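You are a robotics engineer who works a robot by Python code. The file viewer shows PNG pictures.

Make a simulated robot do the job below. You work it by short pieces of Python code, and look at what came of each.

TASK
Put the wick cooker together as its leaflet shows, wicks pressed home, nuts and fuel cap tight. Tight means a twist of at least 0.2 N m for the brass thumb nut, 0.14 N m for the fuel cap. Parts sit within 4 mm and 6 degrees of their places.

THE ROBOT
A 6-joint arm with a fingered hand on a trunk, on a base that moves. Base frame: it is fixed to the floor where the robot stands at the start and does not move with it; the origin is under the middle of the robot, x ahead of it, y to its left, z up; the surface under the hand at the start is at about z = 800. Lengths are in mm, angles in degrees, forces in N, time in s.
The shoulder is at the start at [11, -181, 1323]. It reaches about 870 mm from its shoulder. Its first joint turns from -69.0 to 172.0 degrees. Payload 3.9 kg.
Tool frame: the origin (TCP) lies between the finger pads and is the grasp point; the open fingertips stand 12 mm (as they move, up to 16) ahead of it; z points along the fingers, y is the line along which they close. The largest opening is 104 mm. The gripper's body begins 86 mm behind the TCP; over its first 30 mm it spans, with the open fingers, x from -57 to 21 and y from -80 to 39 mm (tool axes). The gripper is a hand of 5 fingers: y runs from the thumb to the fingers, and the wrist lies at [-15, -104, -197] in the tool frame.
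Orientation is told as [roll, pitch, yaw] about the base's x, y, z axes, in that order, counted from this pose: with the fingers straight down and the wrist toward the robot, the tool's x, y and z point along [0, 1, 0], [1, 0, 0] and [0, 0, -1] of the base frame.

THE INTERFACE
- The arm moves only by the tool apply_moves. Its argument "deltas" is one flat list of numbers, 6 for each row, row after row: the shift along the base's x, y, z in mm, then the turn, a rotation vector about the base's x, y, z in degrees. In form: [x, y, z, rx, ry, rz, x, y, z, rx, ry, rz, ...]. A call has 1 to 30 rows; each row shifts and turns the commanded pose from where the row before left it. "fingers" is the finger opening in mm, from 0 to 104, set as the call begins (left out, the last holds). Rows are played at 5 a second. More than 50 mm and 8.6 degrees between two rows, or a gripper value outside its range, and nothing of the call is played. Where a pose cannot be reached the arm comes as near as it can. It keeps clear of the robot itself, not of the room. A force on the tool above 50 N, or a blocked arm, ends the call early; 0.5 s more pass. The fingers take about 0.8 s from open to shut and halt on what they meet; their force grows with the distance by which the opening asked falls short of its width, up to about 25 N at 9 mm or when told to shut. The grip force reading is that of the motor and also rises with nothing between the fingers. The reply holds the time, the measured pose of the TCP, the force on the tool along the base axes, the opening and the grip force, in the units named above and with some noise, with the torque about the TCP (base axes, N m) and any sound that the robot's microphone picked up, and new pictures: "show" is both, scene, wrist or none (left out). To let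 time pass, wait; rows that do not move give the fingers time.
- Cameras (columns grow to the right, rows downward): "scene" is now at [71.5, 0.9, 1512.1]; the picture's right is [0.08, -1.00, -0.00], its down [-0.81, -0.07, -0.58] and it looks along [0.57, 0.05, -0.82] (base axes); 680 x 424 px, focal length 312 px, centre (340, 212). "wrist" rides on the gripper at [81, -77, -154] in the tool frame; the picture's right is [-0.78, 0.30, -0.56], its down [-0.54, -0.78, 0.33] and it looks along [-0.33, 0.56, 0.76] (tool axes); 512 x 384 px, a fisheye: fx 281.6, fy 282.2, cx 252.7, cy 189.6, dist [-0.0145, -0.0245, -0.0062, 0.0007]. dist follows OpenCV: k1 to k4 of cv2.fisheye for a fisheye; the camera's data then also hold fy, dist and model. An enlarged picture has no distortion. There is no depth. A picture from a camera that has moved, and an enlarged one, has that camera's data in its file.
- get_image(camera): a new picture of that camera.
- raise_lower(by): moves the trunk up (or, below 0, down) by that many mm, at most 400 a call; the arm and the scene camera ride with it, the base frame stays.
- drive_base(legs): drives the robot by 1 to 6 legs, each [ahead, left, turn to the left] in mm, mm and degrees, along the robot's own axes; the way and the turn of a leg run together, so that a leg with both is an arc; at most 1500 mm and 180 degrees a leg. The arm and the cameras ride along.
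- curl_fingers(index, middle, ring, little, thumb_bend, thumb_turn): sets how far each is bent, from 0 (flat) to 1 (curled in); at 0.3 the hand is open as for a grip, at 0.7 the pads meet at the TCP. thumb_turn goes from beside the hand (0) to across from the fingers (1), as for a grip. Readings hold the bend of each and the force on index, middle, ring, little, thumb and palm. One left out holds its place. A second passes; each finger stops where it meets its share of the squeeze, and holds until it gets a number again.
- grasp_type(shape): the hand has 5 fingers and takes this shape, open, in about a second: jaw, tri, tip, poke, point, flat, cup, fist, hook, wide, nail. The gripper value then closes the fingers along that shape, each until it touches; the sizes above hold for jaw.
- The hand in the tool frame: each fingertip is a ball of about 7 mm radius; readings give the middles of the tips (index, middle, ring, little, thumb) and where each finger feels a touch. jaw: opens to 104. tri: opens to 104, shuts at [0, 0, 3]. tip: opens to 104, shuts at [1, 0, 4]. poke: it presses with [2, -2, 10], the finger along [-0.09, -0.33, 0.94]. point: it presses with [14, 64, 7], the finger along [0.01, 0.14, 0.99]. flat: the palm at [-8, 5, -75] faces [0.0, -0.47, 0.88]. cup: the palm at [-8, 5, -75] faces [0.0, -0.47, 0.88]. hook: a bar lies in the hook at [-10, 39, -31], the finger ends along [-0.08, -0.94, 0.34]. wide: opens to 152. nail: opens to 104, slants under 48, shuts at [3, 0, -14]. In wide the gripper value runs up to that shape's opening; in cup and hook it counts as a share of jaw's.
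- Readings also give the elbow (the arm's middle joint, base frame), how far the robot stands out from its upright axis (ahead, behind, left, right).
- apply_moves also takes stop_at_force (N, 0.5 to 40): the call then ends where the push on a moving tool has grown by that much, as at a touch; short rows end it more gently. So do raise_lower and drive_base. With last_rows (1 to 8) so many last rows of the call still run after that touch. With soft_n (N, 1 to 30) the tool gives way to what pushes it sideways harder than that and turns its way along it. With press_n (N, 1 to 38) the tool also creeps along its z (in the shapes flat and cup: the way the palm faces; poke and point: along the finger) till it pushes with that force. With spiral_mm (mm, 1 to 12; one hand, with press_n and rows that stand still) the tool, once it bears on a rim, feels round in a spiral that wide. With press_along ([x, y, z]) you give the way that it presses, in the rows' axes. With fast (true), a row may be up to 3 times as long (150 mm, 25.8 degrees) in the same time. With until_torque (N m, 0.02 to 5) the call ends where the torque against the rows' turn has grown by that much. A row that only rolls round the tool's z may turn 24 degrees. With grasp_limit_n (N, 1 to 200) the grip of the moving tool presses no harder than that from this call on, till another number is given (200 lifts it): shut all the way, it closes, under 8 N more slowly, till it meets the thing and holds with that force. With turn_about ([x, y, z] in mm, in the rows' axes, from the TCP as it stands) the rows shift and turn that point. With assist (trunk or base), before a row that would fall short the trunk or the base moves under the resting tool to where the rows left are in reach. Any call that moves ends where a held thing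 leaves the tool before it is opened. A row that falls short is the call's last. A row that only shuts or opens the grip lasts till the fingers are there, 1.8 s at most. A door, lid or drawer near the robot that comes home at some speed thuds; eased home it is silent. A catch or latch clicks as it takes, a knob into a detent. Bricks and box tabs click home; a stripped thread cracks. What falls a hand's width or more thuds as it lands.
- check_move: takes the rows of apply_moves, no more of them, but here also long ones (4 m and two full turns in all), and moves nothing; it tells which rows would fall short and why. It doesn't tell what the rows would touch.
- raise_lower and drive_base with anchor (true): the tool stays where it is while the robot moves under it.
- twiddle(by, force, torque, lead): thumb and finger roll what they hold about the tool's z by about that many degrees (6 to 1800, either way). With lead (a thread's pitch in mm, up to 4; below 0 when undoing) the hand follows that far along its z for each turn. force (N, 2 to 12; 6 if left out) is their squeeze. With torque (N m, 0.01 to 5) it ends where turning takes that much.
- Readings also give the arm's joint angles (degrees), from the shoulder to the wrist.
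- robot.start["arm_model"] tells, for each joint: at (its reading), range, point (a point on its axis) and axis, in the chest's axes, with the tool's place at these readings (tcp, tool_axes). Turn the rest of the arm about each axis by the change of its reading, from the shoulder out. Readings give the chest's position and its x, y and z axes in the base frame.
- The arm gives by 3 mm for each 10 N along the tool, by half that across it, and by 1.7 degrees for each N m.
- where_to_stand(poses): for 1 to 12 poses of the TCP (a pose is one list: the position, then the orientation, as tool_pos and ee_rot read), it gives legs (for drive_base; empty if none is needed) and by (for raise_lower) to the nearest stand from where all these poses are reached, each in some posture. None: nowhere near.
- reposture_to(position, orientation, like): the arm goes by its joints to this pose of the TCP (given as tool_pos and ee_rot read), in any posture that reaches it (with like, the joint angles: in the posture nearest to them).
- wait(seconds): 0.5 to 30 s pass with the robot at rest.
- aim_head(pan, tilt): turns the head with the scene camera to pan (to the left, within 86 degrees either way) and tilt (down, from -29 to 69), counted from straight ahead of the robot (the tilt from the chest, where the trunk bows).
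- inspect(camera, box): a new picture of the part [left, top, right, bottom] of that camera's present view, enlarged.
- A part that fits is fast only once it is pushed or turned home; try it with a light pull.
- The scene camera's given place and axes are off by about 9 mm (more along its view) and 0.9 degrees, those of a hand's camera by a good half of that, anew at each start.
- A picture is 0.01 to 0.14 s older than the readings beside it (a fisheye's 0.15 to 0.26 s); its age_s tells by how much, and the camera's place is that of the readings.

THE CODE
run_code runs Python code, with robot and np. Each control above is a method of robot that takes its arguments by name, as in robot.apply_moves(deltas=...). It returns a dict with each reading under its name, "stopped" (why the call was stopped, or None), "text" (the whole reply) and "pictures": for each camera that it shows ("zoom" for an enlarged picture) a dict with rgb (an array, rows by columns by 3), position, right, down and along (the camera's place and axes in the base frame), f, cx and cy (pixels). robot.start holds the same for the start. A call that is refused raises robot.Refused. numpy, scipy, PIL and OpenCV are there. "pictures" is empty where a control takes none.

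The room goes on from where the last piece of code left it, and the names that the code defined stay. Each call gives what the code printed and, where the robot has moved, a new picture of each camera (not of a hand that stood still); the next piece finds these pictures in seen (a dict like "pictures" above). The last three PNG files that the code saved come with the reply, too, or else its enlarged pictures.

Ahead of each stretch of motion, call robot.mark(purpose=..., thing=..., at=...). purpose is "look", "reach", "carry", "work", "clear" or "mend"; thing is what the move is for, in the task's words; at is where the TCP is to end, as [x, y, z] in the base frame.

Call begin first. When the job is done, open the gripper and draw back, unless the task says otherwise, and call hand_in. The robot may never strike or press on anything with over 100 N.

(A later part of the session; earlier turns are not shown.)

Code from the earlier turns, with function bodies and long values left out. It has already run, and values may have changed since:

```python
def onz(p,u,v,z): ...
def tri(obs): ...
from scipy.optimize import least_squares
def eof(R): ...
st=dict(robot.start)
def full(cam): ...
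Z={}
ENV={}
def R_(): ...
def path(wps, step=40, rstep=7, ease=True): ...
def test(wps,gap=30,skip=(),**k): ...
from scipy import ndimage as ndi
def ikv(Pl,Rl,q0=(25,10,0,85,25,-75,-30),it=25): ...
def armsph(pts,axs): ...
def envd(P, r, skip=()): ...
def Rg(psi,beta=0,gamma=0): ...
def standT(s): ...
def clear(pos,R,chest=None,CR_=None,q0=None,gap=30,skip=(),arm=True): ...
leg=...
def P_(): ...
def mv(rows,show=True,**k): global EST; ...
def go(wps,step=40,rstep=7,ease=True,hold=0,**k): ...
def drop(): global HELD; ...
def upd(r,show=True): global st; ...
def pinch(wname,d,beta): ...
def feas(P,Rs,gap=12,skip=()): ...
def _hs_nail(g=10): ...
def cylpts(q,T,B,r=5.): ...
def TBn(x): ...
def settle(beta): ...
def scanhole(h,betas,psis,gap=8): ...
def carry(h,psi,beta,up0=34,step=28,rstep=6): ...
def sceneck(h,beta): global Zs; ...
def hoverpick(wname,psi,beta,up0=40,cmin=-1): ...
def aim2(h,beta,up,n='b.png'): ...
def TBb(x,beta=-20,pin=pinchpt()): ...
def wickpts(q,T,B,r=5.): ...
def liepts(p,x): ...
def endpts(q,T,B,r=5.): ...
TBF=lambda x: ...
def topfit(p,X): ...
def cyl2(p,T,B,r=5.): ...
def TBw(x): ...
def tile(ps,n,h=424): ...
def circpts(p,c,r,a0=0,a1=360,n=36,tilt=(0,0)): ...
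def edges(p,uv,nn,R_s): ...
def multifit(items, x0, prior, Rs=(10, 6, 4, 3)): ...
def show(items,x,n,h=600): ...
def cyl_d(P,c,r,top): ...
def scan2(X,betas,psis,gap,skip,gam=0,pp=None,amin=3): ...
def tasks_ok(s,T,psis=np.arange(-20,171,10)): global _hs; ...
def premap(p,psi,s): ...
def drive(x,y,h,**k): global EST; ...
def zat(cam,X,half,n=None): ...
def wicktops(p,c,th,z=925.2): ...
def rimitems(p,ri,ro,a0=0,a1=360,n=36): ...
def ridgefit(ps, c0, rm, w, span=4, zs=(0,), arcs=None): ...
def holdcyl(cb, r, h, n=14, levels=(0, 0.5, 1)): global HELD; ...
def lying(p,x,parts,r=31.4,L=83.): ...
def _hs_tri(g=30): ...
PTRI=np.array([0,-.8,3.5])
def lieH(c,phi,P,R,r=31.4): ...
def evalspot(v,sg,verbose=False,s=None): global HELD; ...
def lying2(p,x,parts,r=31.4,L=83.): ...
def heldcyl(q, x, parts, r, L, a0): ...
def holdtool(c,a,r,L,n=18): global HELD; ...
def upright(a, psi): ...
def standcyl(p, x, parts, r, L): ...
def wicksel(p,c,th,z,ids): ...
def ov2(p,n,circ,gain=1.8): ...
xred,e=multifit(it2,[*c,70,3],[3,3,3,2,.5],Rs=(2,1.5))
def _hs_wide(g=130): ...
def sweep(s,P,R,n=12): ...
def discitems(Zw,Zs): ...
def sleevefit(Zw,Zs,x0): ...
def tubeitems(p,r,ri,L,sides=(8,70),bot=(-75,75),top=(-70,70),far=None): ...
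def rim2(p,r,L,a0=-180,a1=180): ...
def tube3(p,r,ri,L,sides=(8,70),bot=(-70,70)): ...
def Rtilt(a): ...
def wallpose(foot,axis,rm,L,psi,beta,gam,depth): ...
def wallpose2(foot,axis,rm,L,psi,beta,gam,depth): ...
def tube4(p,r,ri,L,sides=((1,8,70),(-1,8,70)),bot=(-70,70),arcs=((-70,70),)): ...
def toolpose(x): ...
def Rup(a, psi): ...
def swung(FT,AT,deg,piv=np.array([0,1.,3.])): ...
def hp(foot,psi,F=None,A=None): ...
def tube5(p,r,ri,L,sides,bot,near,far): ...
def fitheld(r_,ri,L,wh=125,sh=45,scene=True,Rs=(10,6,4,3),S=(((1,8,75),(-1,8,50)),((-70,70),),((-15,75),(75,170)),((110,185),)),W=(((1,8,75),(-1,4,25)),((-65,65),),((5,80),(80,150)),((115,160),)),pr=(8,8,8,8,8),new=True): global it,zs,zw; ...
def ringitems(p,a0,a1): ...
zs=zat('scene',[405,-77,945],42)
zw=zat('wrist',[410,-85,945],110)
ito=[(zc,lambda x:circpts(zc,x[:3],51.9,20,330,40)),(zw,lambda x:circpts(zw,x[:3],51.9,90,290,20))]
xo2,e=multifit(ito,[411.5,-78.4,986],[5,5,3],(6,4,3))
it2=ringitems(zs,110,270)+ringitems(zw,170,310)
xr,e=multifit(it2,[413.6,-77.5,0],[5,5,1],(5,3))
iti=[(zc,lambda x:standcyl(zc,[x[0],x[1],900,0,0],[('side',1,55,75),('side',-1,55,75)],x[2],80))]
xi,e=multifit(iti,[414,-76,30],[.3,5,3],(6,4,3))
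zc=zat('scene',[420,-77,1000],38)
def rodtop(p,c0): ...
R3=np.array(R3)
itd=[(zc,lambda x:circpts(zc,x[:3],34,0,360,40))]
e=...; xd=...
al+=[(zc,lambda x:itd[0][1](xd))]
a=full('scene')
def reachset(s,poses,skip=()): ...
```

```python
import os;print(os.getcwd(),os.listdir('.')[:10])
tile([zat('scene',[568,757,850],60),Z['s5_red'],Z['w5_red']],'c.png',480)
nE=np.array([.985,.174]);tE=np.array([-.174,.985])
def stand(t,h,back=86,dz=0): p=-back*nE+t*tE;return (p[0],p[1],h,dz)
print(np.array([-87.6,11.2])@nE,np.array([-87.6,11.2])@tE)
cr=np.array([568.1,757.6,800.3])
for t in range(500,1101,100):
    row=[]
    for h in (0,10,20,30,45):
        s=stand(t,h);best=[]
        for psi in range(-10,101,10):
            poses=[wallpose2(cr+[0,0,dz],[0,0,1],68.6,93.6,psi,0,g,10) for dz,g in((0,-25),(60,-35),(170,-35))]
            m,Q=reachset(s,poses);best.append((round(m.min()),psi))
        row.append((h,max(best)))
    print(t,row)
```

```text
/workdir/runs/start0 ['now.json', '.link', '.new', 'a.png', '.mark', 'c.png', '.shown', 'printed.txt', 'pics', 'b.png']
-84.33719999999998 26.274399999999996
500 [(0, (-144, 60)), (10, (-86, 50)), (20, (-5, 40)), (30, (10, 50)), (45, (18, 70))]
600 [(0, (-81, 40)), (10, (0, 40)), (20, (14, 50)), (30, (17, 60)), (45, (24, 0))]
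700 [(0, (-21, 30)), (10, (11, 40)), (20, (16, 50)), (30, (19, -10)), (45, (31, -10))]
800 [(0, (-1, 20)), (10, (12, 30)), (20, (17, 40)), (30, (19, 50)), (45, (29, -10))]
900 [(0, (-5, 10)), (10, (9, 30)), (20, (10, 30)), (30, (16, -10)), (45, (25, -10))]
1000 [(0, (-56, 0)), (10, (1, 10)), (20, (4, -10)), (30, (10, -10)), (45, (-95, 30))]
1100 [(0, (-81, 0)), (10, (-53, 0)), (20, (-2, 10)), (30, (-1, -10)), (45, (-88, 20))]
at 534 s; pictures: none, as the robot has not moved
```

View /workdir/runs/start0/c.png

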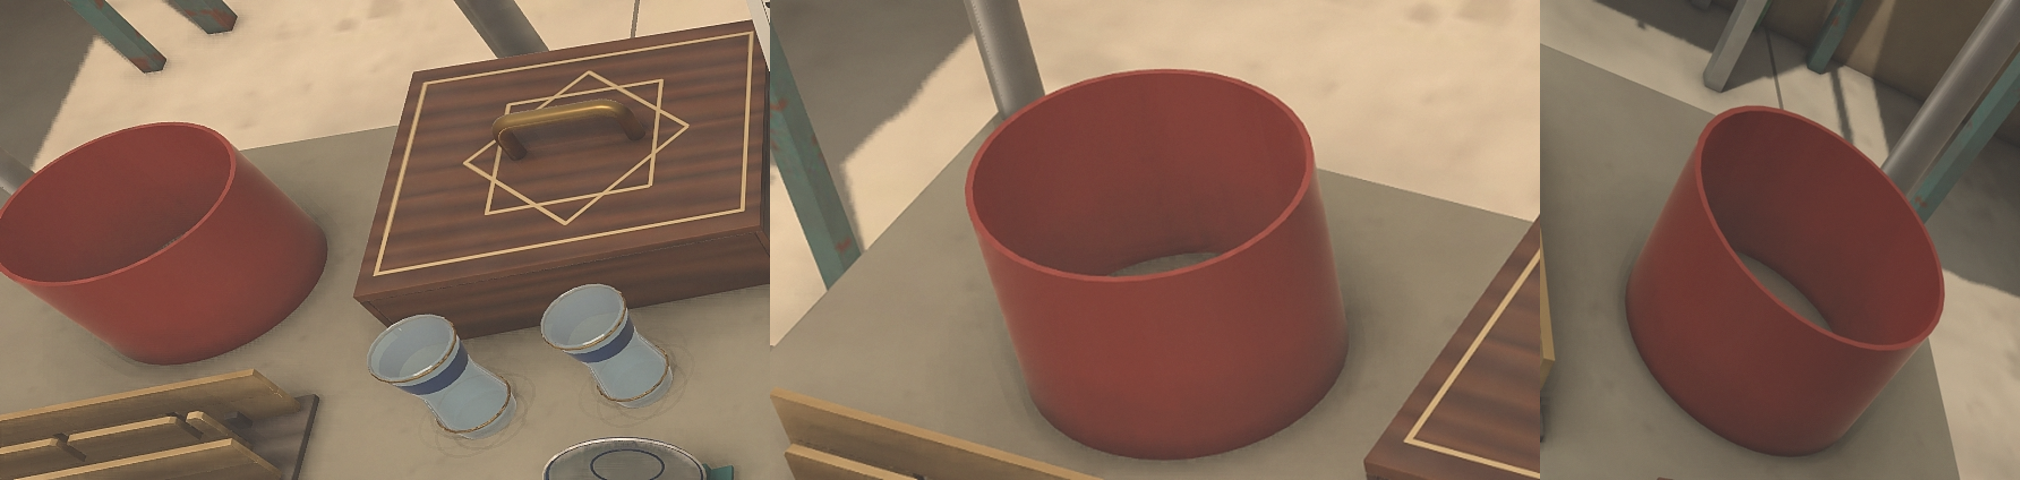

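View /workdir/runs/start0/a.png

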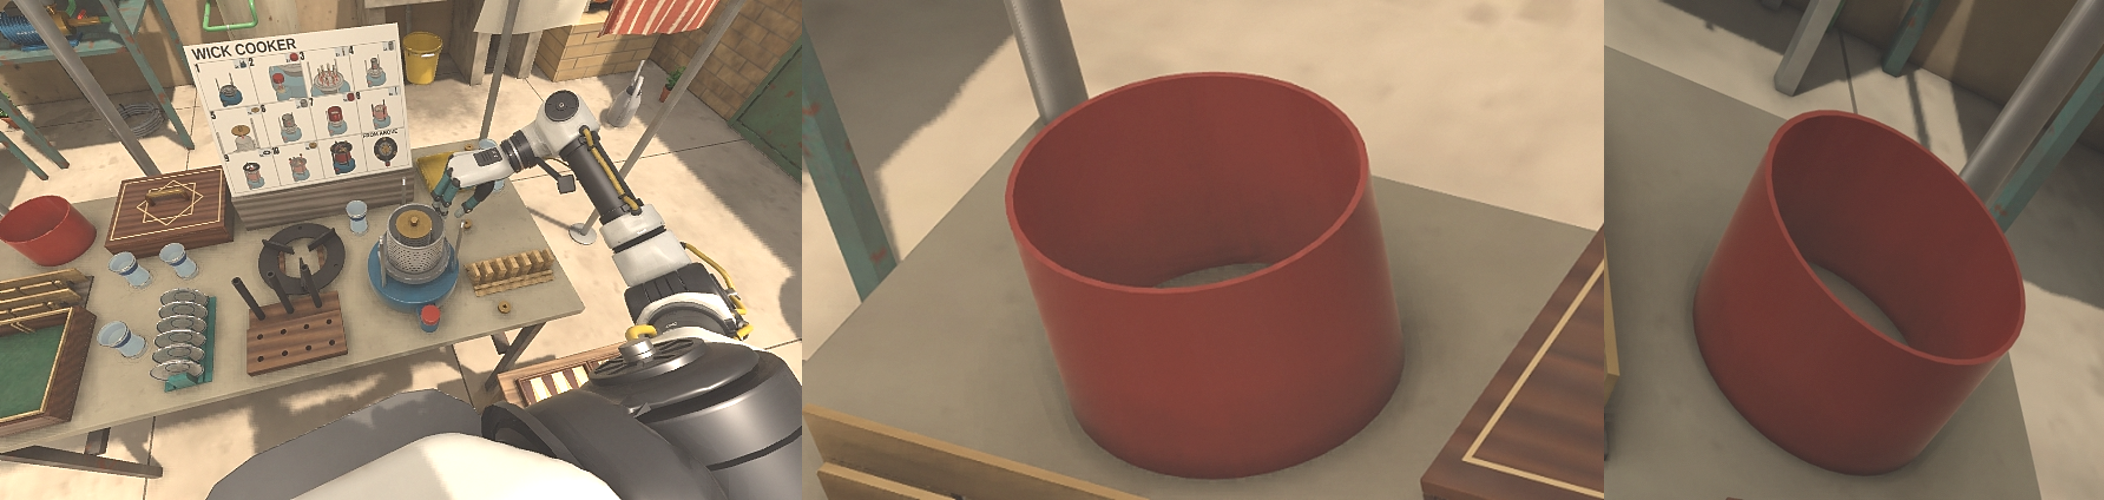

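```python
cc=np.array([413.2,-77.4,900.])
print('casing place')
for t in (0,50,100,150,200,250):
    row=[]
    for h in (0,10,20,30):
        s=stand(t,h);best=[]
        for psi in (10,15,20,95,100,105):
            poses=[wallpose2(cc+[0,0,dz],[0,0,1],68.6,93.6,psi,0,g,10) for dz,g in((0,-25),(0,-38),(150,-25),(150,-38))]
            m,Q=reachset(s,poses);best.append((round(m.min()),psi))
        row.append((h,max(best)))
    print(t,row)
def tpose(X,psi,beta,gam=0):
    Rr=Rg(psi,beta,gam);return np.array(X,float)-Rr@PTRI,Rr
print('tube high')
psis=np.arange(-30,171,10)
for beta,gam in((0,0),(-15,0),(-30,0),(0,-15)):
  for back,t,h in ((86,26,18),(86,150,10),(86,150,30),(86,300,10),(86,300,-10),(180,150,10),(250,150,10)):
    s=stand(t,h,back,30);row=[]
    for k in('rodB','rodL','rodR'):
        m1,Q=reachset(s,[tpose([*ENV[k][0],1178],p,beta,gam) for p in psis],skip=(k,));m2,Q=reachset(s,[tpose([*ENV[k][0],998],p,beta,gam) for p in psis],skip=(k,))
        m=np.minimum(m1,m2);row.append((k,round(m.max()),[int(p) for p in psis[m>0]]))
    print(beta,gam,(back,t,h),row)
```

```text
casing place
0 [(0, (-1, 95)), (10, (11, 95)), (20, (1, 105)), (30, (-30, 105))]
50 [(0, (-2, 95)), (10, (9, 95)), (20, (-1, 105)), (30, (-51, 105))]
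100 [(0, (-54, 20)), (10, (5, 95)), (20, (-6, 100)), (30, (-36, 105))]
150 [(0, (-8, 20)), (10, (-55, 95)), (20, (-9, 95)), (30, (-59, 100))]
200 [(0, (-5, 15)), (10, (-99, 95)), (20, (-72, 95)), (30, (-69, 95))]
250 [(0, (-61, 10)), (10, (-108, 95)), (20, (-110, 95)), (30, (-120, 95))]
tube high
0 0 (86, 26, 18) [('rodB', 1, [-30, -20, -10]), ('rodL', -95, []), ('rodR', 14, [70, 80, 90, 100])]
0 0 (86, 150, 10) [('rodB', 5, [-30, -20, -10, 0, 10, 20, 30, 40, 50, 60]), ('rodL', -1, []), ('rodR', 15, [-10, 0, 10, 40, 50, 60, 70, 80])]
0 0 (86, 150, 30) [('rodB', 11, [-20, -10, 80, 90, 100]), ('rodL', 1, [130]), ('rodR', -12, [])]
0 0 (86, 300, 10) [('rodB', 16, [-30, -20, -10, 0, 10, 20, 30, 40, 50, 60]), ('rodL', 15, [-10, 0, 10, 40, 50, 60, 70, 80]), ('rodR', 12, [50, 60, 70])]
0 0 (86, 300, -10) [('rodB', 24, [-30, -20, -10, 0, 10, 20, 30]), ('rodL', 1, [-20]), ('rodR', 10, [-30, -20, -10, 0, 10, 20, 30, 40, 50])]
0 0 (180, 150, 10) [('rodB', 20, [-30, -20, -10, 0, 10, 20, 30, 40, 50]), ('rodL', 0, [-10]), ('rodR', 10, [-30, -20, -10, 0, 10, 20, 30, 40, 50, 60])]
0 0 (250, 150, 10) [('rodB', -53, []), ('rodL', 10, [-30, -20, -10, 0, 10, 20, 30, 40, 50, 60, 70]), ('rodR', 13, [-30, -20, -10, 0, 10, 20, 30, 40, 50, 60, 70])]
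-15 0 (86, 26, 18) [('rodB', 5, [-30, -20, -10, 0, 10, 20, 30, 40, 70, 80]), ('rodL', -84, []), ('rodR', 13, [110, 120, 130])]
-15 0 (86, 150, 10) [('rodB', 8, [-30, -20, -10, 0, 10, 20, 30, 40, 50, 60, 70, 80]), ('rodL', 4, [80, 90, 100]), ('rodR', 13, [20, 30, 80, 90, 100, 110])]
-15 0 (86, 150, 30) [('rodB', 9, [10, 110, 120]), ('rodL', 2, [160]), ('rodR', -53, [])]
-15 0 (86, 300, 10) [('rodB', 17, [-30, -20, -10, 0, 10, 20, 30, 40, 50, 60, 70, 80]), ('rodL', 13, [20, 30, 80, 90, 100, 110]), ('rodR', 10, [-30, -20, -10, 80, 90])]
-15 0 (86, 300, -10) [('rodB', 26, [-30, -20, -10, 0, 10, 20, 30, 40, 50, 60]), ('rodL', 1, [10]), ('rodR', 11, [-30, -20, -10, 0, 10, 20, 30, 40, 50, 60, 70])]
-15 0 (180, 150, 10) [('rodB', 22, [-30, -20, -10, 0, 10, 20, 30, 40, 50, 60, 70, 80]), ('rodL', 1, [20]), ('rodR', 13, [-30, -20, -10, 0, 10, 20, 30, 40, 50, 60, 70, 80, 90])]
-15 0 (250, 150, 10) [('rodB', -7, []), ('rodL', 13, [-30, -20, -10, 0, 10, 20, 30, 40, 50, 60, 70, 80]), ('rodR', 14, [-30, -20, -10, 0, 10, 20, 30, 40, 50, 60, 70, 80, 90])]
-30 0 (86, 26, 18) [('rodB', 10, [-30, -20, 50, 60, 70, 80, 90, 100, 110, 120]), ('rodL', 2, [130, 140]), ('rodR', 8, [140, 150])]
-30 0 (86, 150, 10) [('rodB', 15, [-30, -20, -10, 0, 10, 20, 30, 40, 50, 60, 70, 80, 90, 100, 110]), ('rodL', 10, [110, 120, 130]), ('rodR', 10, [20, 120, 130])]
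-30 0 (86, 150, 30) [('rodB', 6, [10, 20, 30, 130, 140]), ('rodL', -10, []), ('rodR', -79, [])]
-30 0 (86, 300, 10) [('rodB', 27, [-30, -20, -10, 0, 10, 20, 30, 40, 50, 60, 70, 80, 90, 100]), ('rodL', 10, [20, 120, 130]), ('rodR', 16, [-30, -20, -10, 0, 110])]
-30 0 (86, 300, -10) [('rodB', 31, [-20, -10, 0, 10, 20, 30, 40, 50, 60, 70, 80]), ('rodL', 4, [40, 50, 60, 70, 80, 90]), ('rodR', 18, [-30, -20, -10, 0, 10, 20, 30, 40, 50, 60, 70, 80, 90])]
-30 0 (180, 150, 10) [('rodB', 28, [-10, 0, 10, 20, 30, 40, 50, 60, 70, 80, 90, 100]), ('rodL', 6, [60, 70, 80, 90, 100, 110]), ('rodR', 25, [-30, -20, -10, 0, 10, 20, 30, 40, 50, 60, 70, 80, 90, 100, 110])]
-30 0 (250, 150, 10) [('rodB', 16, [30, 40, 50, 60, 70]), ('rodL', 16, [-30, -20, -10, 0, 10, 20, 30, 40, 50, 60, 70, 80, 90, 100, 110]), ('rodR', 20, [-30, -20, -10, 0, 10, 20, 30, 40, 50, 60, 70, 80, 90, 100, 110])]
0 -15 (86, 26, 18) [('rodB', 21, [10, 20, 30, 40, 50, 60, 70, 80, 90]), ('rodL', 8, [90, 100, 110]), ('rodR', 9, [90, 100, 110])]
0 -15 (86, 150, 10) [('rodB', 25, [-30, -20, -10, 0, 10, 20, 30, 40, 50, 60, 70, 80]), ('rodL', 13, [60, 70, 80, 90, 100]), ('rodR', 13, [-30, 70, 80, 90])]
0 -15 (86, 150, 30) [('rodB', 7, [-30, -20, 90, 100]), ('rodL', -6, []), ('rodR', -13, [])]
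0 -15 (86, 300, 10) [('rodB', 31, [-30, -20, -10, 0, 10, 20, 30, 40, 50, 60]), ('rodL', 13, [-30, 70, 80, 90]), ('rodR', 9, [60, 70])]
0 -15 (86, 300, -10) [('rodB', 32, [-30, -20, -10, 0, 10, 20, 30, 40]), ('rodL', 15, [0, 10, 20, 30, 40, 50, 60, 70]), ('rodR', 28, [-30, -20, -10, 0, 10, 20, 30, 40, 50])]
0 -15 (180, 150, 10) [('rodB', 30, [-30, -20, -10, 0, 10, 20, 30, 40, 50, 60]), ('rodL', 17, [20, 30, 40, 50, 60, 70, 80, 90]), ('rodR', 27, [-30, -20, -10, 0, 10, 20, 30, 40, 50, 60, 70, 80])]
0 -15 (250, 150, 10) [('rodB', 20, [-20, -10, 0, 10, 20, 30]), ('rodL', 22, [-10, 0, 10, 20, 30, 40, 50, 60, 70, 80, 90]), ('rodR', 30, [-30, -20, -10, 0, 10, 20, 30, 40, 50, 60])]
at 534 s; pictures: none, as the robot has not moved
```

```python
for back in (86,130,180):
  for t in (200,250,300,350):
    row=[]
    for h in (-10,0,10,20):
        s=stand(t,h,back,0);best=[]
        for psi in (-10,0,10,15,20):
            poses=[wallpose2(cc+[0,0,dz],[0,0,1],68.6,93.6,psi,0,g,10) for dz,g in((0,-25),(0,-38),(150,-25),(150,-38))]
            m,Q=reachset(s,poses);best.append((round(m.min()),psi))
        row.append((h,max(best)))
    print(back,t,row)
drop()
for g in (-25,-38):
  for psi in (-10,0,10,20,95,100):
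    P,Rr=wallpose2(cc,[0,0,1],68.6,93.6,psi,0,g,10);print(g,psi,P.round(),clear(P,Rr,gap=2,arm=False,skip=('inner','knob'))[0])
s=stand(300,10,130)
poses=[wallpose2(cc+[0,0,dz],[0,0,1],68.6,93.6,10,0,g,10) for dz,g in((0,-25),(0,-38),(150,-25),(150,-38))];print(reachset(s,poses))
```

```text
86 200 [(-10, (2, 20)), (0, (-5, 15)), (10, (-54, -10)), (20, (-104, -10))]
86 250 [(-10, (8, 20)), (0, (-4, 0)), (10, (-68, -10)), (20, (-116, -10))]
86 300 [(-10, (14, 20)), (0, (0, -10)), (10, (-118, -10)), (20, (-165, -10))]
86 350 [(-10, (16, 20)), (0, (-53, -10)), (10, (-172, 20)), (20, (-260, 10))]
130 200 [(-10, (9, 20)), (0, (4, 20)), (10, (-5, -10)), (20, (-68, -10))]
130 250 [(-10, (15, 20)), (0, (5, 10)), (10, (-3, -10)), (20, (-109, -10))]
130 300 [(-10, (20, 20)), (0, (7, -10)), (10, (-77, -10)), (20, (-160, -10))]
130 350 [(-10, (21, 20)), (0, (6, -10)), (10, (-110, -10)), (20, (-254, 20))]
180 200 [(-10, (19, 20)), (0, (12, 20)), (10, (5, -10)), (20, (-2, -10))]
180 250 [(-10, (24, 20)), (0, (11, 20)), (10, (7, -10)), (20, (-86, -10))]
180 300 [(-10, (23, 20)), (0, (10, 20)), (10, (9, -10)), (20, (-137, -10))]
180 350 [(-10, (25, 20)), (0, (12, 20)), (10, (-51, -10)), (20, (-185, 15))]
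-25 -10 [345. -65. 987.] [(-4, 'outer', 'hand10'), (36, 'rodL', 'hand7'), (65, 'rodR', 'hand30')]
-25 0 [344. -77. 987.] [(-4, 'outer', 'hand10'), (45, 'rodL', 'hand6'), (52, 'rodR', 'hand30')]
-25 10 [345. -89. 987.] [(-4, 'outer', 'hand0'), (38, 'rodR', 'hand30'), (54, 'rodL', 'hand6')]
-25 20 [ 348. -101.  987.] [(-4, 'outer', 'hand0'), (24, 'rodR', 'hand30'), (64, 'rodL', 'hand6')]
-25 95 [ 419. -146.  987.] [(-4, 'outer', 'hand0'), (22, 'rodR', 'hand7'), (67, 'burner', 'hand34')]
-25 100 [ 425. -146.  987.] [(-3, 'outer', 'hand0'), (26, 'rodR', 'hand7'), (67, 'burner', 'hand34')]
-38 -10 [344. -65. 987.] [(-2, 'outer', 'hand10'), (35, 'rodL', 'hand6'), (65, 'burner', 'hand34')]
-38 0 [343. -77. 987.] [(-2, 'outer', 'hand10'), (46, 'rodL', 'hand6'), (61, 'rodR', 'hand30')]
-38 10 [344. -90. 987.] [(-2, 'outer', 'hand0'), (46, 'rodR', 'hand30'), (57, 'rodL', 'hand6')]
-38 20 [ 347. -101.  987.] [(-3, 'outer', 'hand0'), (32, 'rodR', 'hand30'), (65, 'burner', 'hand34')]
-38 95 [ 419. -147.  987.] [(-2, 'outer', 'hand0'), (18, 'rodR', 'hand7'), (65, 'burner', 'hand34')]
-38 100 [ 425. -146.  987.] [(-2, 'outer', 'hand0'), (23, 'rodR', 'hand7'), (65, 'burner', 'hand34')]
(array([  -7.8,  -57.3, -149.9, -120.4]), array([[ -29. ,   67.6,    0. ,  104.6,   -3.5,  -14.2,   71.2],
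       [ -31.9,   75.5,    0. ,   91.3, -100.1,  -16.6,  172. ],
       [ -19.3,   94.7,    0. ,  121. ,   38.9,  -27.8,   56. ],
       [ -16.8,   66.9,    0. ,  115.3,   -4.8,  -29.6,   70.2]]))
at 534 s; pictures: none, as the robot has not moved
```

```python
for t,h,back in ((520,40,86),(560,35,86),(560,40,86),(600,35,86)):
    s=stand(t,h,back);print(t,h,[(psi,round(reachset(s,[wallpose2(cr+[0,0,dz],[0,0,1],68.6,93.6,psi,0,g,10) for dz,g in((0,-25),(60,-35),(170,-35))])[0].min())) for psi in range(10,91,10)])
S7=stand(560,40,86)
Rt=Rg(45,0,-25);Pt=np.array([432,-160,1085.])
wps=[([417,-137,1050],None),(Pt,Rt)]
print(test(wps,gap=24,step=35,rstep=7))
print(sweep(S7,Pt,Rt),S7,leg(*S7[:3]))
```

```text
520 40 [(10, 13), (20, 5), (30, 3), (40, 5), (50, 10), (60, 16), (70, 7), (80, -79), (90, -114)]
560 35 [(10, 9), (20, 3), (30, 3), (40, 7), (50, 13), (60, 20), (70, -54), (80, -88), (90, -123)]
560 40 [(10, 13), (20, 6), (30, 4), (40, 6), (50, 10), (60, 17), (70, 10), (80, -77), (90, -112)]
600 35 [(10, 9), (20, 4), (30, 5), (40, 8), (50, 13), (60, 21), (70, -54), (80, -89), (90, -125)]
10 rows; would fall short: row 8, 9 (row 8: joint 4 at its end (1 is at the shoulder); short by 3.0 mm and 6.0 degrees; the last pose is in reach with the trunk moved by -350.0 mm; with assist the robot looks for a place from which the rows are in reach) ; clear [(21, 'rodR', 'hand35'), (30, 'outer', 'hand34'), (32, 'rodR', 'hand34'), (41, 'inner', 'hand10')] q [ -23.  113.    0.  110.  164.   -7. -101.]
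(False, 21)
[(50, 168), (62, 152), (68, 154), (64, 148), (95, 144), (118, 159), (121, 182), (123, 193), (148, 204), (160, 216), (164, 225), (189, 226)] (np.float64(-182.14999999999998), np.float64(536.636), 40, 0) [173.1, 508.5, 22.0]
at 534 s; pictures: scene, wrist
```

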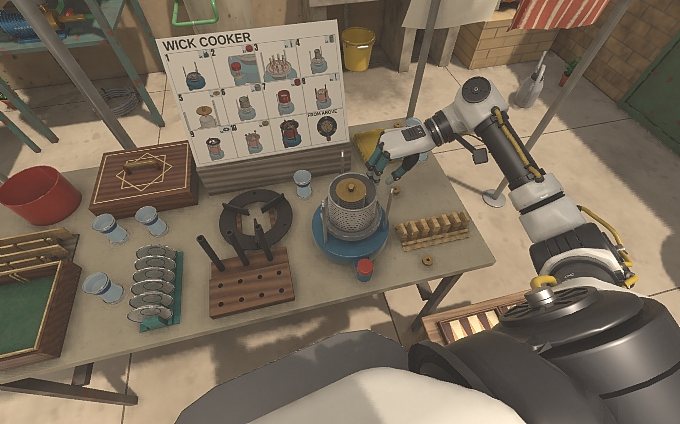

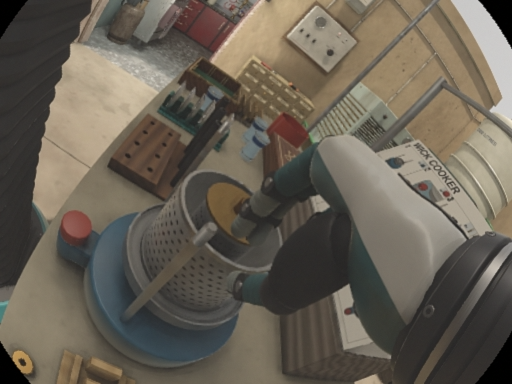

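```python
Rt=Rg(92,0,-20);Pt=np.array([420,-140,1075.])
wps=[([416,-135,1045],None),(Pt,Rt)]
ok,cl=test(wps,gap=24,step=30,rstep=7);sw=sweep(S7,Pt,Rt,20);print(sw)
if ok and cl>15 and min(min(a) for a in sw)>30:
    robot.mark(purpose="clear",thing="outer perforated sleeve",at=[420,-140,1075])
    r=go(wps,step=30,rstep=7,fingers=32)
    robot.mark(purpose="reach",thing="red casing",at=[534,698,887])
    r=drive(*S7[:3]);r=upd(robot.wait(seconds=0.6))
    zs=zat('scene',[568,757,850],50)
    tile([full('scene'),zs],'c.png',600)
```

```text
4 rows; every row is in reach ; clear [(21, 'rodR', 'hand35'), (23, 'rodR', 'hand34'), (24, 'outer', 'hand34'), (35, 'inner', 'hand10')] q [ 17.  57.   0. 102. 110. -82. -55.]
[(42, 210), (52, 193), (55, 181), (59, 169), (56, 160), (66, 156), (85, 153), (109, 154), (108, 150), (110, 140), (113, 134), (111, 135), (118, 143), (126, 151), (121, 146), (116, 142), (115, 142), (123, 151), (140, 167), (163, 182)]
t 535.3 pos [419.5, -139.3, 1073.9] rot [0.1, -19.9, 92.1] F [0.0, -0.5, 0.1] M [0.0, 0.02, 0.0] gap 31.7 ff [0.0, 0.0, 0.0, 0.1, 0.1, 0.0]  
t 538.9 pos [348.5, 572.4, 1073.1] rot [0.3, -19.9, 112.9] F [-0.1, 0.3, 0.1] M [-0.02, 0.01, -0.03] gap 31.7 ff [0.1, 0.0, 0.0, 0.1, 0.0, 0.0]  
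base [-176.6, 531.0, 39.1]
t 539.5 pos [348.8, 572.0, 1073.3] rot [0.3, -19.9, 112.9] F [0.0, -0.12, -0.34] M [0.0, 0.01, -0.02] gap 31.7 ff [0.1, 0.0, 0.1, 0.0, 0.0, 0.0]
at 539 s; pictures: scene, wrist, c.png
```

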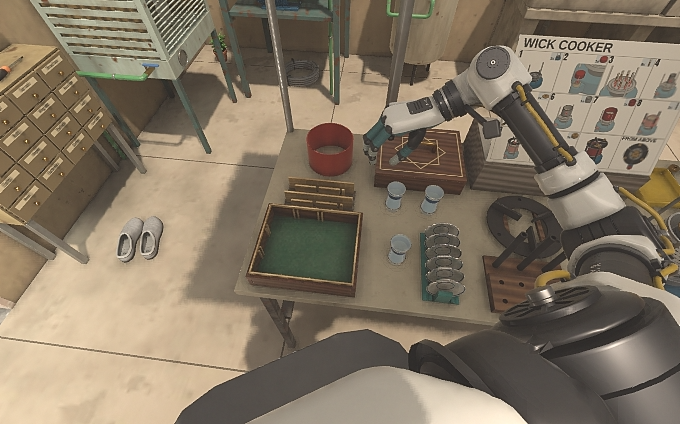

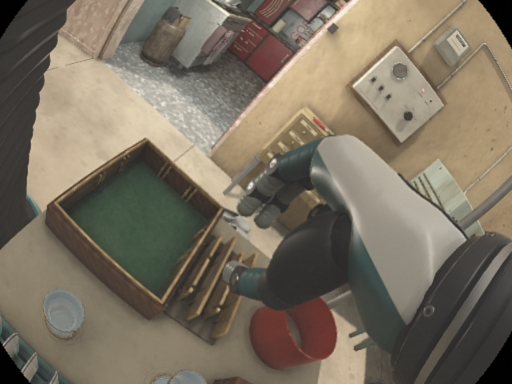

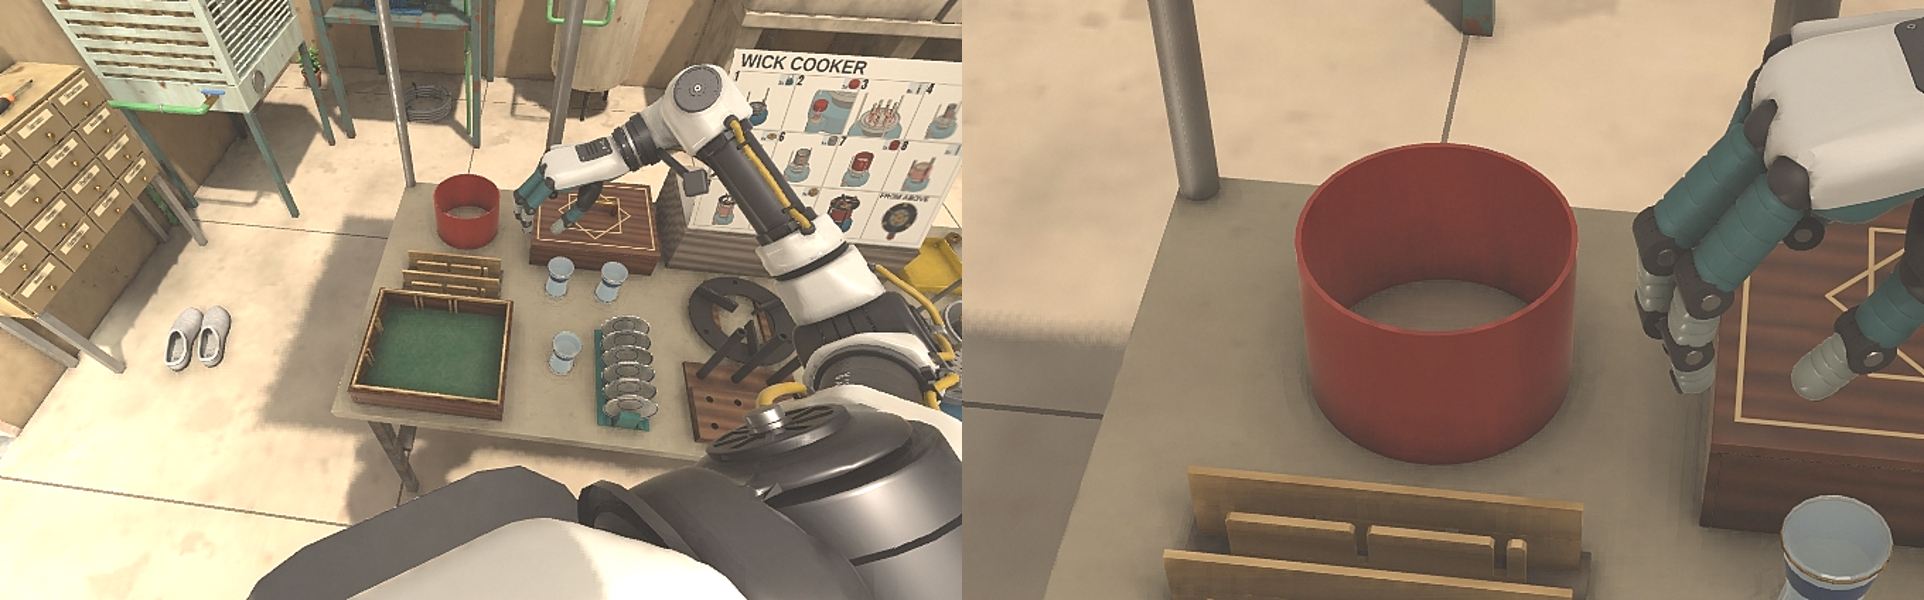

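```python
zs=zat('scene',[568,757,850],34);zw=zat('wrist',[568,757,850],55)
def casitems(p):
    return [(p,lambda x:standcyl(p,[x[0],x[1],800.3,0,0],[('side',1,8,80),('side',-1,8,80),('arc',0,-70,70),('arc',x[2],110,250)],x[3],x[2])),(p,lambda x:standcyl(p,[x[0],x[1],800.3,0,0],[('arc',x[2],-70,70),('arc',x[2],110,250)],x[3]-x[4],x[2]))]
it=casitems(zs)+casitems(zw)[:1]
x,e=multifit(it,[568.1,757.6,93.6,70,2.7],[8,8,3,2,.5],(8,5,3,2));print(x,e)
print(multifit(it[:2],x,[8,8,3,2,.5],(3,2)))
show(it,x,'a.png',600);xc=x
s=full('scene');w=full('wrist')
for nm,(u,v),(a,b) in (('rack back right top',(354,183),(258,262)),('rack back left top',(289,177),(238,230)),):
    print(nm,tri([(s,u,v),(w,a,b)]))
for u,v in ((354,184),(289,177),(354,198),(362,214)): print([onz(s,u,v,z).round() for z in (840,860,880)])
```

```text
[570.1 760.3  93.1  70.1   1.6] 0.5439350874660172
(array([570.2, 760.3,  93.3,  70.2,   1.5]), np.float64(0.3763974149802083))
rack back right top (array([369.4, 639.9, 987.1]), array([22.9, 22.9]))
rack back left top (array([368.2, 803.6, 900.6]), array([15.1, 15.1]))
[array([461., 655., 840.]), array([445., 651., 860.]), array([428., 647., 880.])]
[array([433., 843., 840.]), array([417., 834., 860.]), array([401., 825., 880.])]
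[array([412., 641., 840.]), array([397., 638., 860.]), array([382., 635., 880.])]
[array([366., 607., 840.]), array([352., 605., 860.]), array([338., 602., 880.])]
at 539 s; pictures: a.png
```

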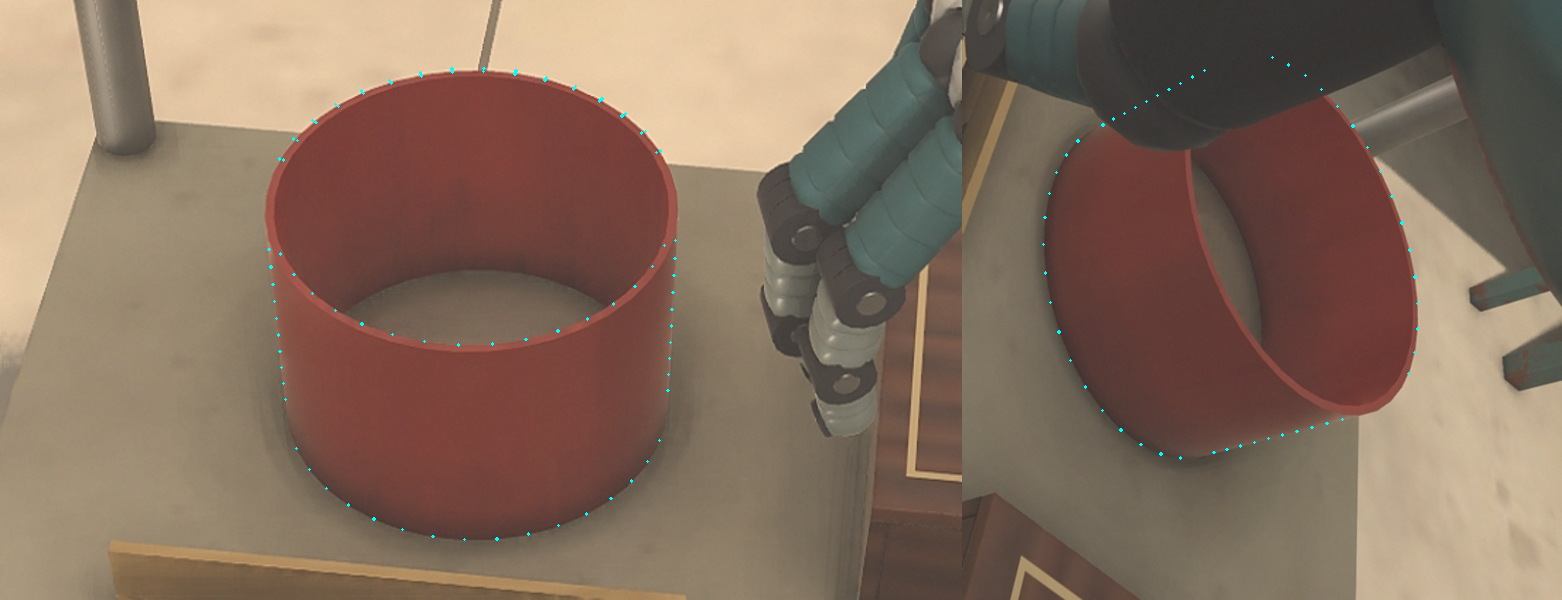

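```python
cr=np.array([570.1,760.3,800.3]);LC=93.5
ENV['rack']=(np.array([405.,740.]),(55,100,9.7),868);ENV['gbox']=(np.array([240.,695.]),(115,135,9.7),865);ENV['pole1']=(np.array([680.,925.]),18,2000);ENV['red']=(cr[:2],70,894)
P1,R1=wallpose2(cr,[0,0,1],68.7,LC,58,0,-26,11);print(P1,eof(R1),clear(P1,R1,gap=32,skip=('red',)))
wps=[([440,630,1030],Rg(88,0,-22)),(P1+[-8,-6,70],Rg(62,0,-25)),(P1+[0,0,34],R1)]
ok,cl=test(wps,gap=32,step=35,rstep=7)
rows,poses=path(wps,35,7);q=st['joint angles']
for pp,RR in poses:
    c,q,e=clear(pp,RR,gap=32,q0=q);print(pp.round(),c[0],q.round(),round(e,1))
```

```text
[533.3 701.3 886.3] [  0. -26.  58.] ([(32, 'rack', 'hand39'), (51, 'wbox', 'hand40'), (73, 'glass2', 'wrist')], array([ 31.1,  18.7,   0. ,  61.2,  55.8, -40.5, -45.8]), np.float64(3.404076746457079e-13))
10 rows; every row is in reach ; clear [(15, 'red', 'hand34'), (53, 'rack', 'hand37'), (65, 'rack', 'hand36'), (71, 'wbox', 'hand39')] q [ 30.  19.   0.  68.  51. -44. -39.]
[ 361.  580. 1069.] (151, 'leaf', 'wrist') [ 18.  55.   0. 101. 106. -81. -53.] 0.0
[ 386.  595. 1059.] (148, 'leaf', 'wrist') [ 20.  51.   0.  99. 100. -79. -50.] 0.0
[ 410.  610. 1047.] (148, 'glass2', 'hand34') [ 21.  47.   0.  96.  93. -76. -47.] 0.0
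[ 433.  625. 1034.] (138, 'glass2', 'hand34') [ 23.  42.   0.  94.  85. -73. -45.] 0.0
[ 456.  642. 1020.] (129, 'sauc0', 'arm') [ 24.  37.   0.  91.  77. -69. -42.] 0.0
[ 479.  659. 1006.] (117, 'rack', 'hand34') [ 26.  33.   0.  87.  69. -65. -40.] 0.0
[501. 676. 989.] (92, 'red', 'hand34') [ 28.  28.   0.  82.  61. -60. -38.] 0.0
[520. 691. 966.] (60, 'red', 'hand34') [ 30.  23.   0.  77.  55. -54. -37.] 0.0
[531. 699. 936.] (28, 'red', 'hand34') [ 30.  20.   0.  71.  51. -47. -37.] 0.0
[533. 701. 920.] (15, 'red', 'hand34') [ 30.  19.   0.  68.  51. -44. -39.] 0.0
at 539 s; pictures: scene, wrist
```

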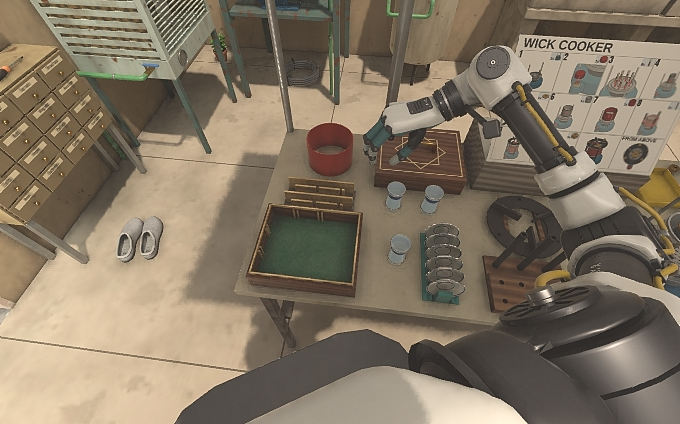

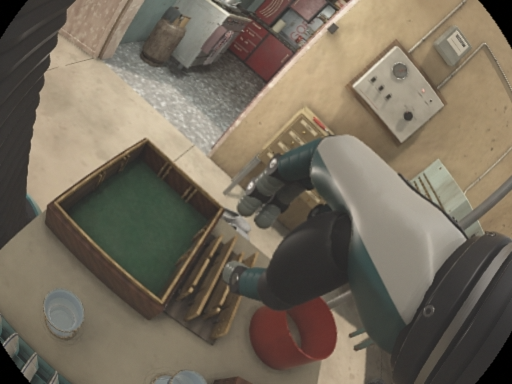

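```python
robot.mark(purpose="reach",thing="red casing",at=[round(v) for v in P1])
r=go(wps,step=35,rstep=7,hold=3,fingers=30)
print(r['shape'],r['fingertips'])
zs=zat('scene',[568,757,860],40);zw=zat('wrist',[565,750,860],125)
it=tube5(zs,70.1,67.4,LC,((1,8,80),),((-20,70),),((-10,75),),((110,220),))+tube5(zw,70.1,67.4,LC,((1,8,80),),((-40,65),),((15,80),),((115,160),))
x,e=multifit(it,[*cr,0,0],[5,5,.5,.3,.3],(8,5,3));print(x,e);show(it,x,'a.png',600)
```

```text
t 542.7 pos [532.8, 701.6, 919.5] rot [-0.3, -25.9, 58.3] F [0.01, -0.05, -0.06] M [0.01, -0.03, 0.01] gap 30.6 ff [0.0, 0.1, 0.1, 0.0, 0.0, 0.0]  
tri [[7.6, 21.9, 4.4], [-9.3, 22.2, 3.9], [-25.3, -7.1, -55.8], [-35.3, -8.1, -62.2], [0.5, -22.6, 3.4]]
[572.  761.1 799.2  -0.7  -0.3] 0.6733831705031438
at 543 s; pictures: scene, wrist, a.png
```

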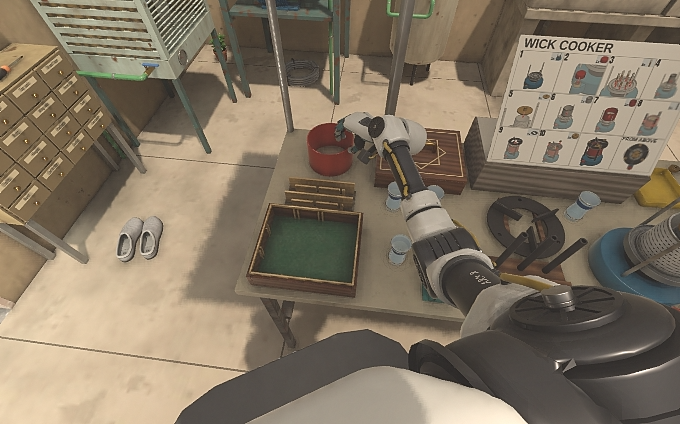

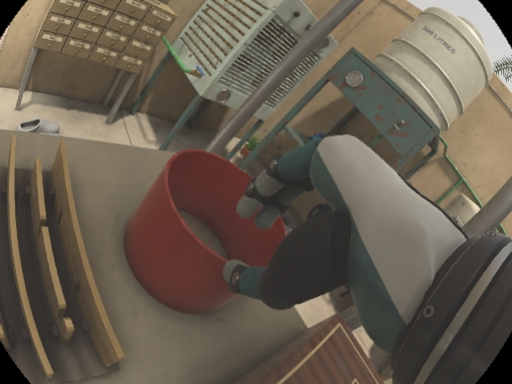

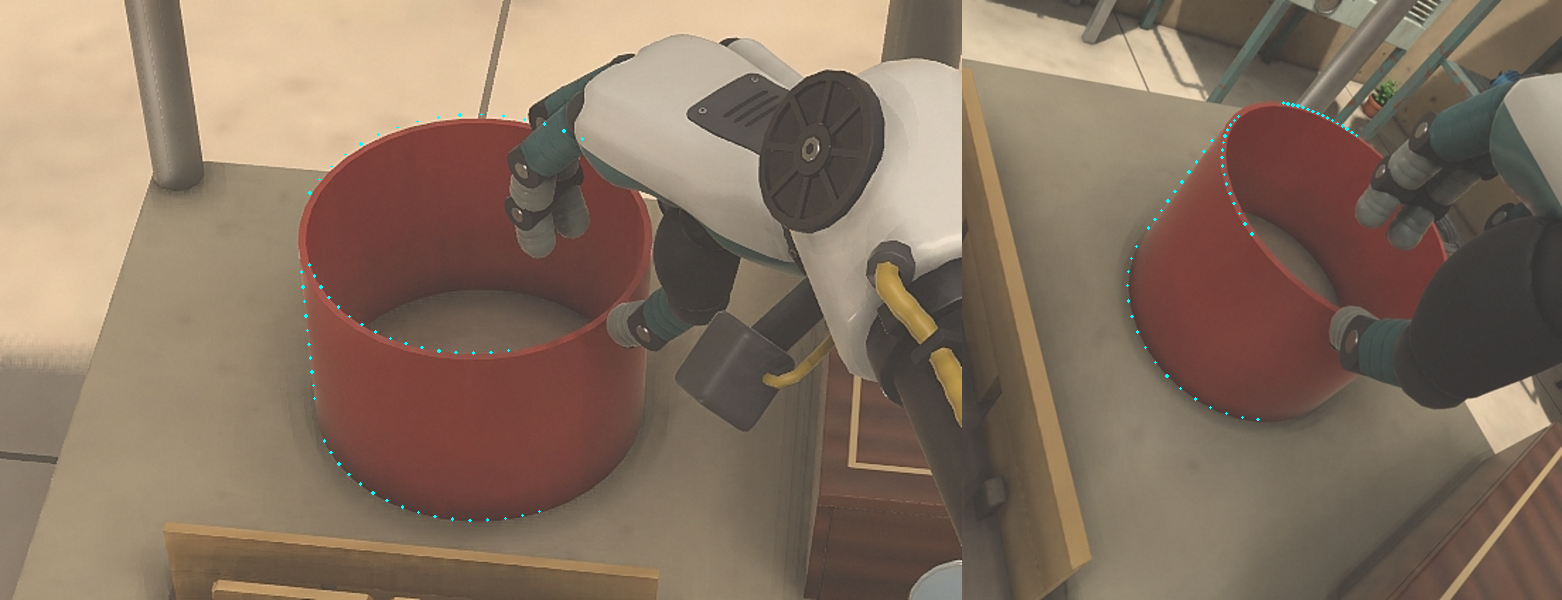

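```python
cr=np.array([570.7,760.7,800.]);P1,R1=wallpose2(cr,[0,0,1],68.7,93.2,58,0,-26,11.5)
r=go([(P1,R1)],step=14,hold=1,fingers=22)
r=mv(np.zeros((5,6)),fingers=0,grasp_limit_n=22)
print(r.get('touch'),r['fingertips'],r['finger forces'])
FT,AT=toolpose(np.r_[cr,0,0])
if r['finger_gap']<8 and r['finger forces'][4]>5:
    robot.mark(purpose="carry",thing="red casing",at=[348,-101,987])
    r=mv([[0,0,5,0,0,0],[0,0,10,0,0,0],[0,0,10,0,0,0],[0]*6,[0]*6,[0]*6])
    print(r.get('touch'),r['fingertips'],r['finger forces'])
SC=(((1,8,80),),((-20,70),),((-5,75),),((110,200),));WC=(((1,8,80),),((-50,65),),((15,80),),((115,160),))
xh=fitheld(70.1,67.4,LC,wh=135,sh=42,S=SC,W=WC,Rs=(18,12,6,4,3))
```

```text
t 543.9 pos [535.2, 702.0, 884.5] rot [0.2, -26.1, 57.6] F [-0.2, 0.2, 0.0] M [0.0, 0.01, -0.02] gap 21.3 ff [0.0, 0.1, 0.0, 0.1, 0.1, 0.0]  
t 546.0 pos [535.3, 702.0, 884.0] rot [0.2, -25.9, 57.6] F [-0.03, 0.03, -0.12] M [-0.04, 0.02, -0.01] gap 1.4 ff [7.4, 5.6, 0.0, 0.0, 13.7, 0.0]  
[[9.5, 2.5, -1.1], [-9.9, 1.8, 0.2], None, None, [0.6, -3.9, 3.8]] [[7.7, 4.9, 4.5], [-9.2, 6.7, 3.3], [-24.6, -6.9, -63.3], [-35.8, -7.4, -68.1], [-1.4, -8.5, 1.6]] [7.4, 5.6, 0.0, 0.0, 13.7, 0.0]
t 547.3 pos [533.2, 701.7, 908.9] rot [0.2, -25.8, 57.6] F [-0.03, 0.19, -1.74] M [-0.1, 0.07, 0.0] gap 2.0 ff [11.8, 10.1, 0.0, 0.1, 21.3, 0.0]  
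[[6.8, 4.4, -1.8], [-14.2, 3.0, 1.4], None, None, [-2.7, -4.1, 3.7]] [[6.4, 4.8, 4.1], [-13.2, 6.0, 2.6], [-24.8, -4.8, -65.3], [-37.0, -4.1, -71.2], [-2.1, -7.8, 2.4]] [11.8, 10.1, 0.0, 0.1, 21.3, 0.0]
fit [562.4 751.3 824.2   1.8   6.7] 0.69 tool [  2.3  14.1 101.4] [  2.3  30.7 -48.4] [ 6.  64.2 22.5]
at 547 s; pictures: scene, wrist, a.png
```

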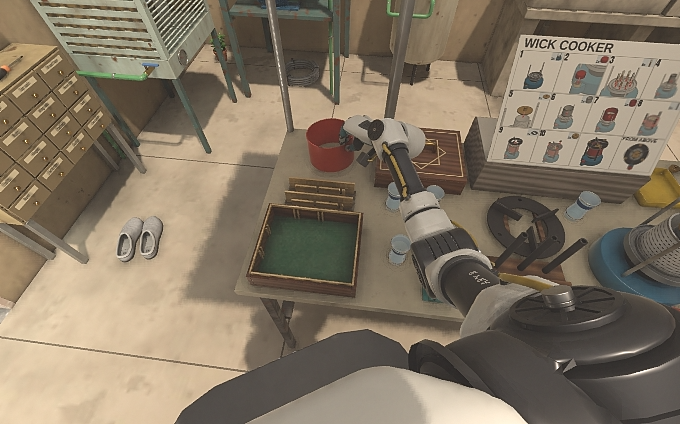

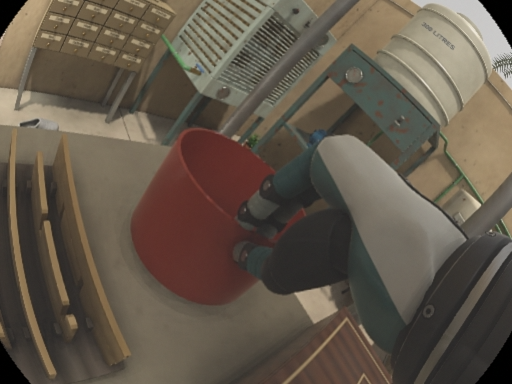

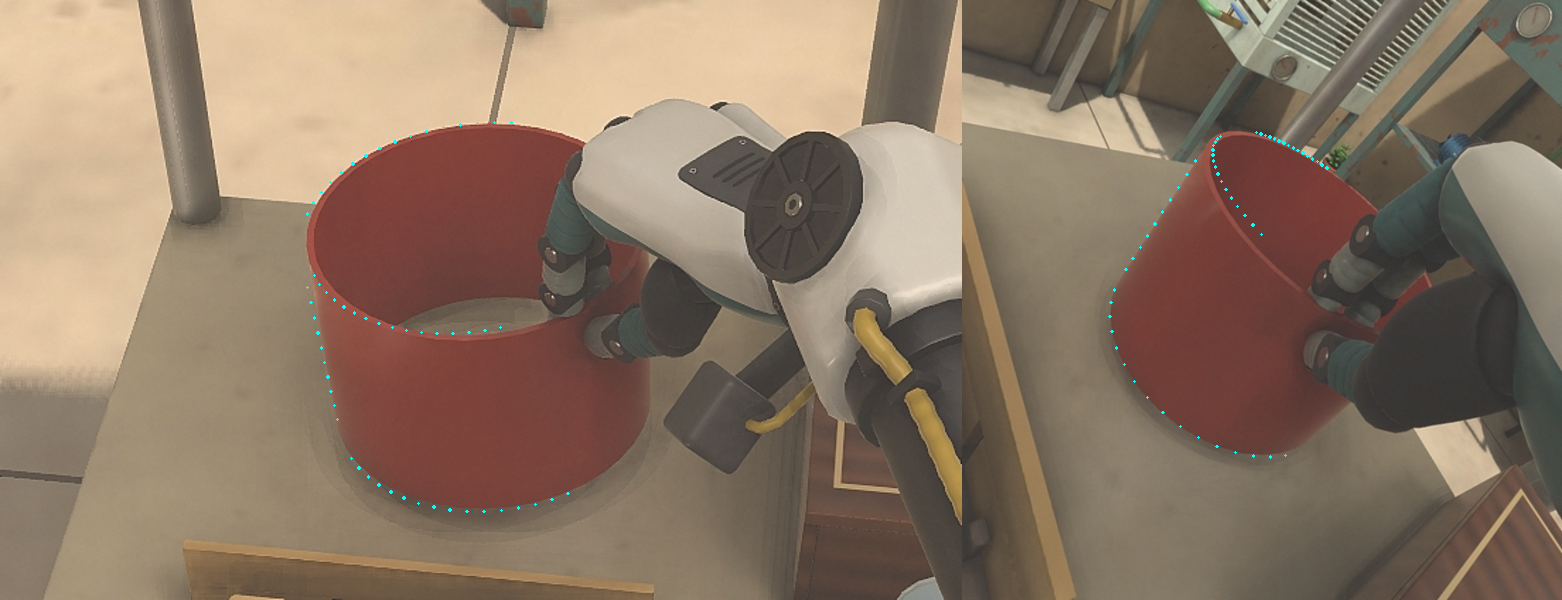

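```python
def ridges(p,uv,nn,R_s,w):
    key='_r%.1f'%w
    if key not in p:
        g=p['rgb'].astype(float)[...,0];p[key]=ndi.gaussian_filter(g,w*.5)-ndi.gaussian_filter(g,w*1.5)
    rr=np.linspace(-R_s,R_s,int(6*R_s)+1)
    return np.array([(u+rr[:,None]*m)[ndi.map_coordinates(p[key],(u+rr[:,None]*m)[:,::-1].T,order=1,mode='nearest').argmax()] for u,m in zip(uv,nn)])
def multifit2(items,x0,prior,Rs=(10,6,4,3)):
    x=np.array(x0,float);x0=x.copy()
    for R_s in Rs:
        EN=[]
        for p,m,w in items:
            uv,nn=m(x);EN.append((ridges(p,uv,nn,R_s,w) if w else edges(p,uv,nn,R_s),nn))
        f=lambda x:np.r_[np.concatenate([((m(x)[0]-E)*nn).sum(1) for (p,m,w),(E,nn) in zip(items,EN)]),(x-x0)/np.array(prior)]
        s=least_squares(f,x,loss='cauchy',f_scale=1.5);x=s.x
    return x,np.median(np.abs(s.fun[:-len(x)]))
def casit(p,sides,bot,near,far):
    out=[(p,lambda x:standcyl(p,x,[('side',s,a,b) for s,a,b in sides]+[('arc',0,*b) for b in bot]+[('arc',LC,*a) for a in far],70.1,LC),0)]
    if near: out.append((p,lambda x:standcyl(p,x,[('arc',LC,*a) for a in near],68.75,LC),3.))
    return out
def fitcas(S=SC,W=WC,wh=135,sh=42,new=True,Rs=(16,10,6,4,3),x0=None,pr=(8,8,8,8,8)):
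    global zs,zw,it
    c=P_()+R_()@FT;a=R_()@AT
    if x0 is None: x0=np.r_[c,np.degrees(a[0]/a[2]),np.degrees(a[1]/a[2])]
    if new: zs=zat('scene',c+a*LC*.5,sh);zw=zat('wrist',c+a*LC*.5,wh)
    it=(casit(zs,*S) if S else [])+casit(zw,*W)
    x,e=multifit2(it,x0,pr,Rs);show([i[:2] for i in it],x,'a.png',640);F,A=toolpose(x)
    ft=np.array(st['fingertips'])[[0,1,4]]
    print('fit',x.round(1),round(e,2),'tool',F.round(1),(A*57.3).round(1),'tips below rim',(LC-(ft-F)@A).round(1),'r',np.linalg.norm(np.cross(ft-F,A),axis=1).round(1));return x
SC=(((1,8,80),),((-60,70),),((-5,75),),((110,200),));WC=(((1,8,80),),((-60,65),),((-5,85),),((115,170),))
xh=fitcas(SC,WC,new=False,x0=xh)
```

```text
fit [561.7 751.1 824.7   2.8   6.5] 1.01 tool [  2.8  13.9 100.8] [  1.3  31.  -48.2] tips below rim [17.1 15.6 22.6] r [60.  62.4 71.8]
at 547 s; pictures: a.png
```

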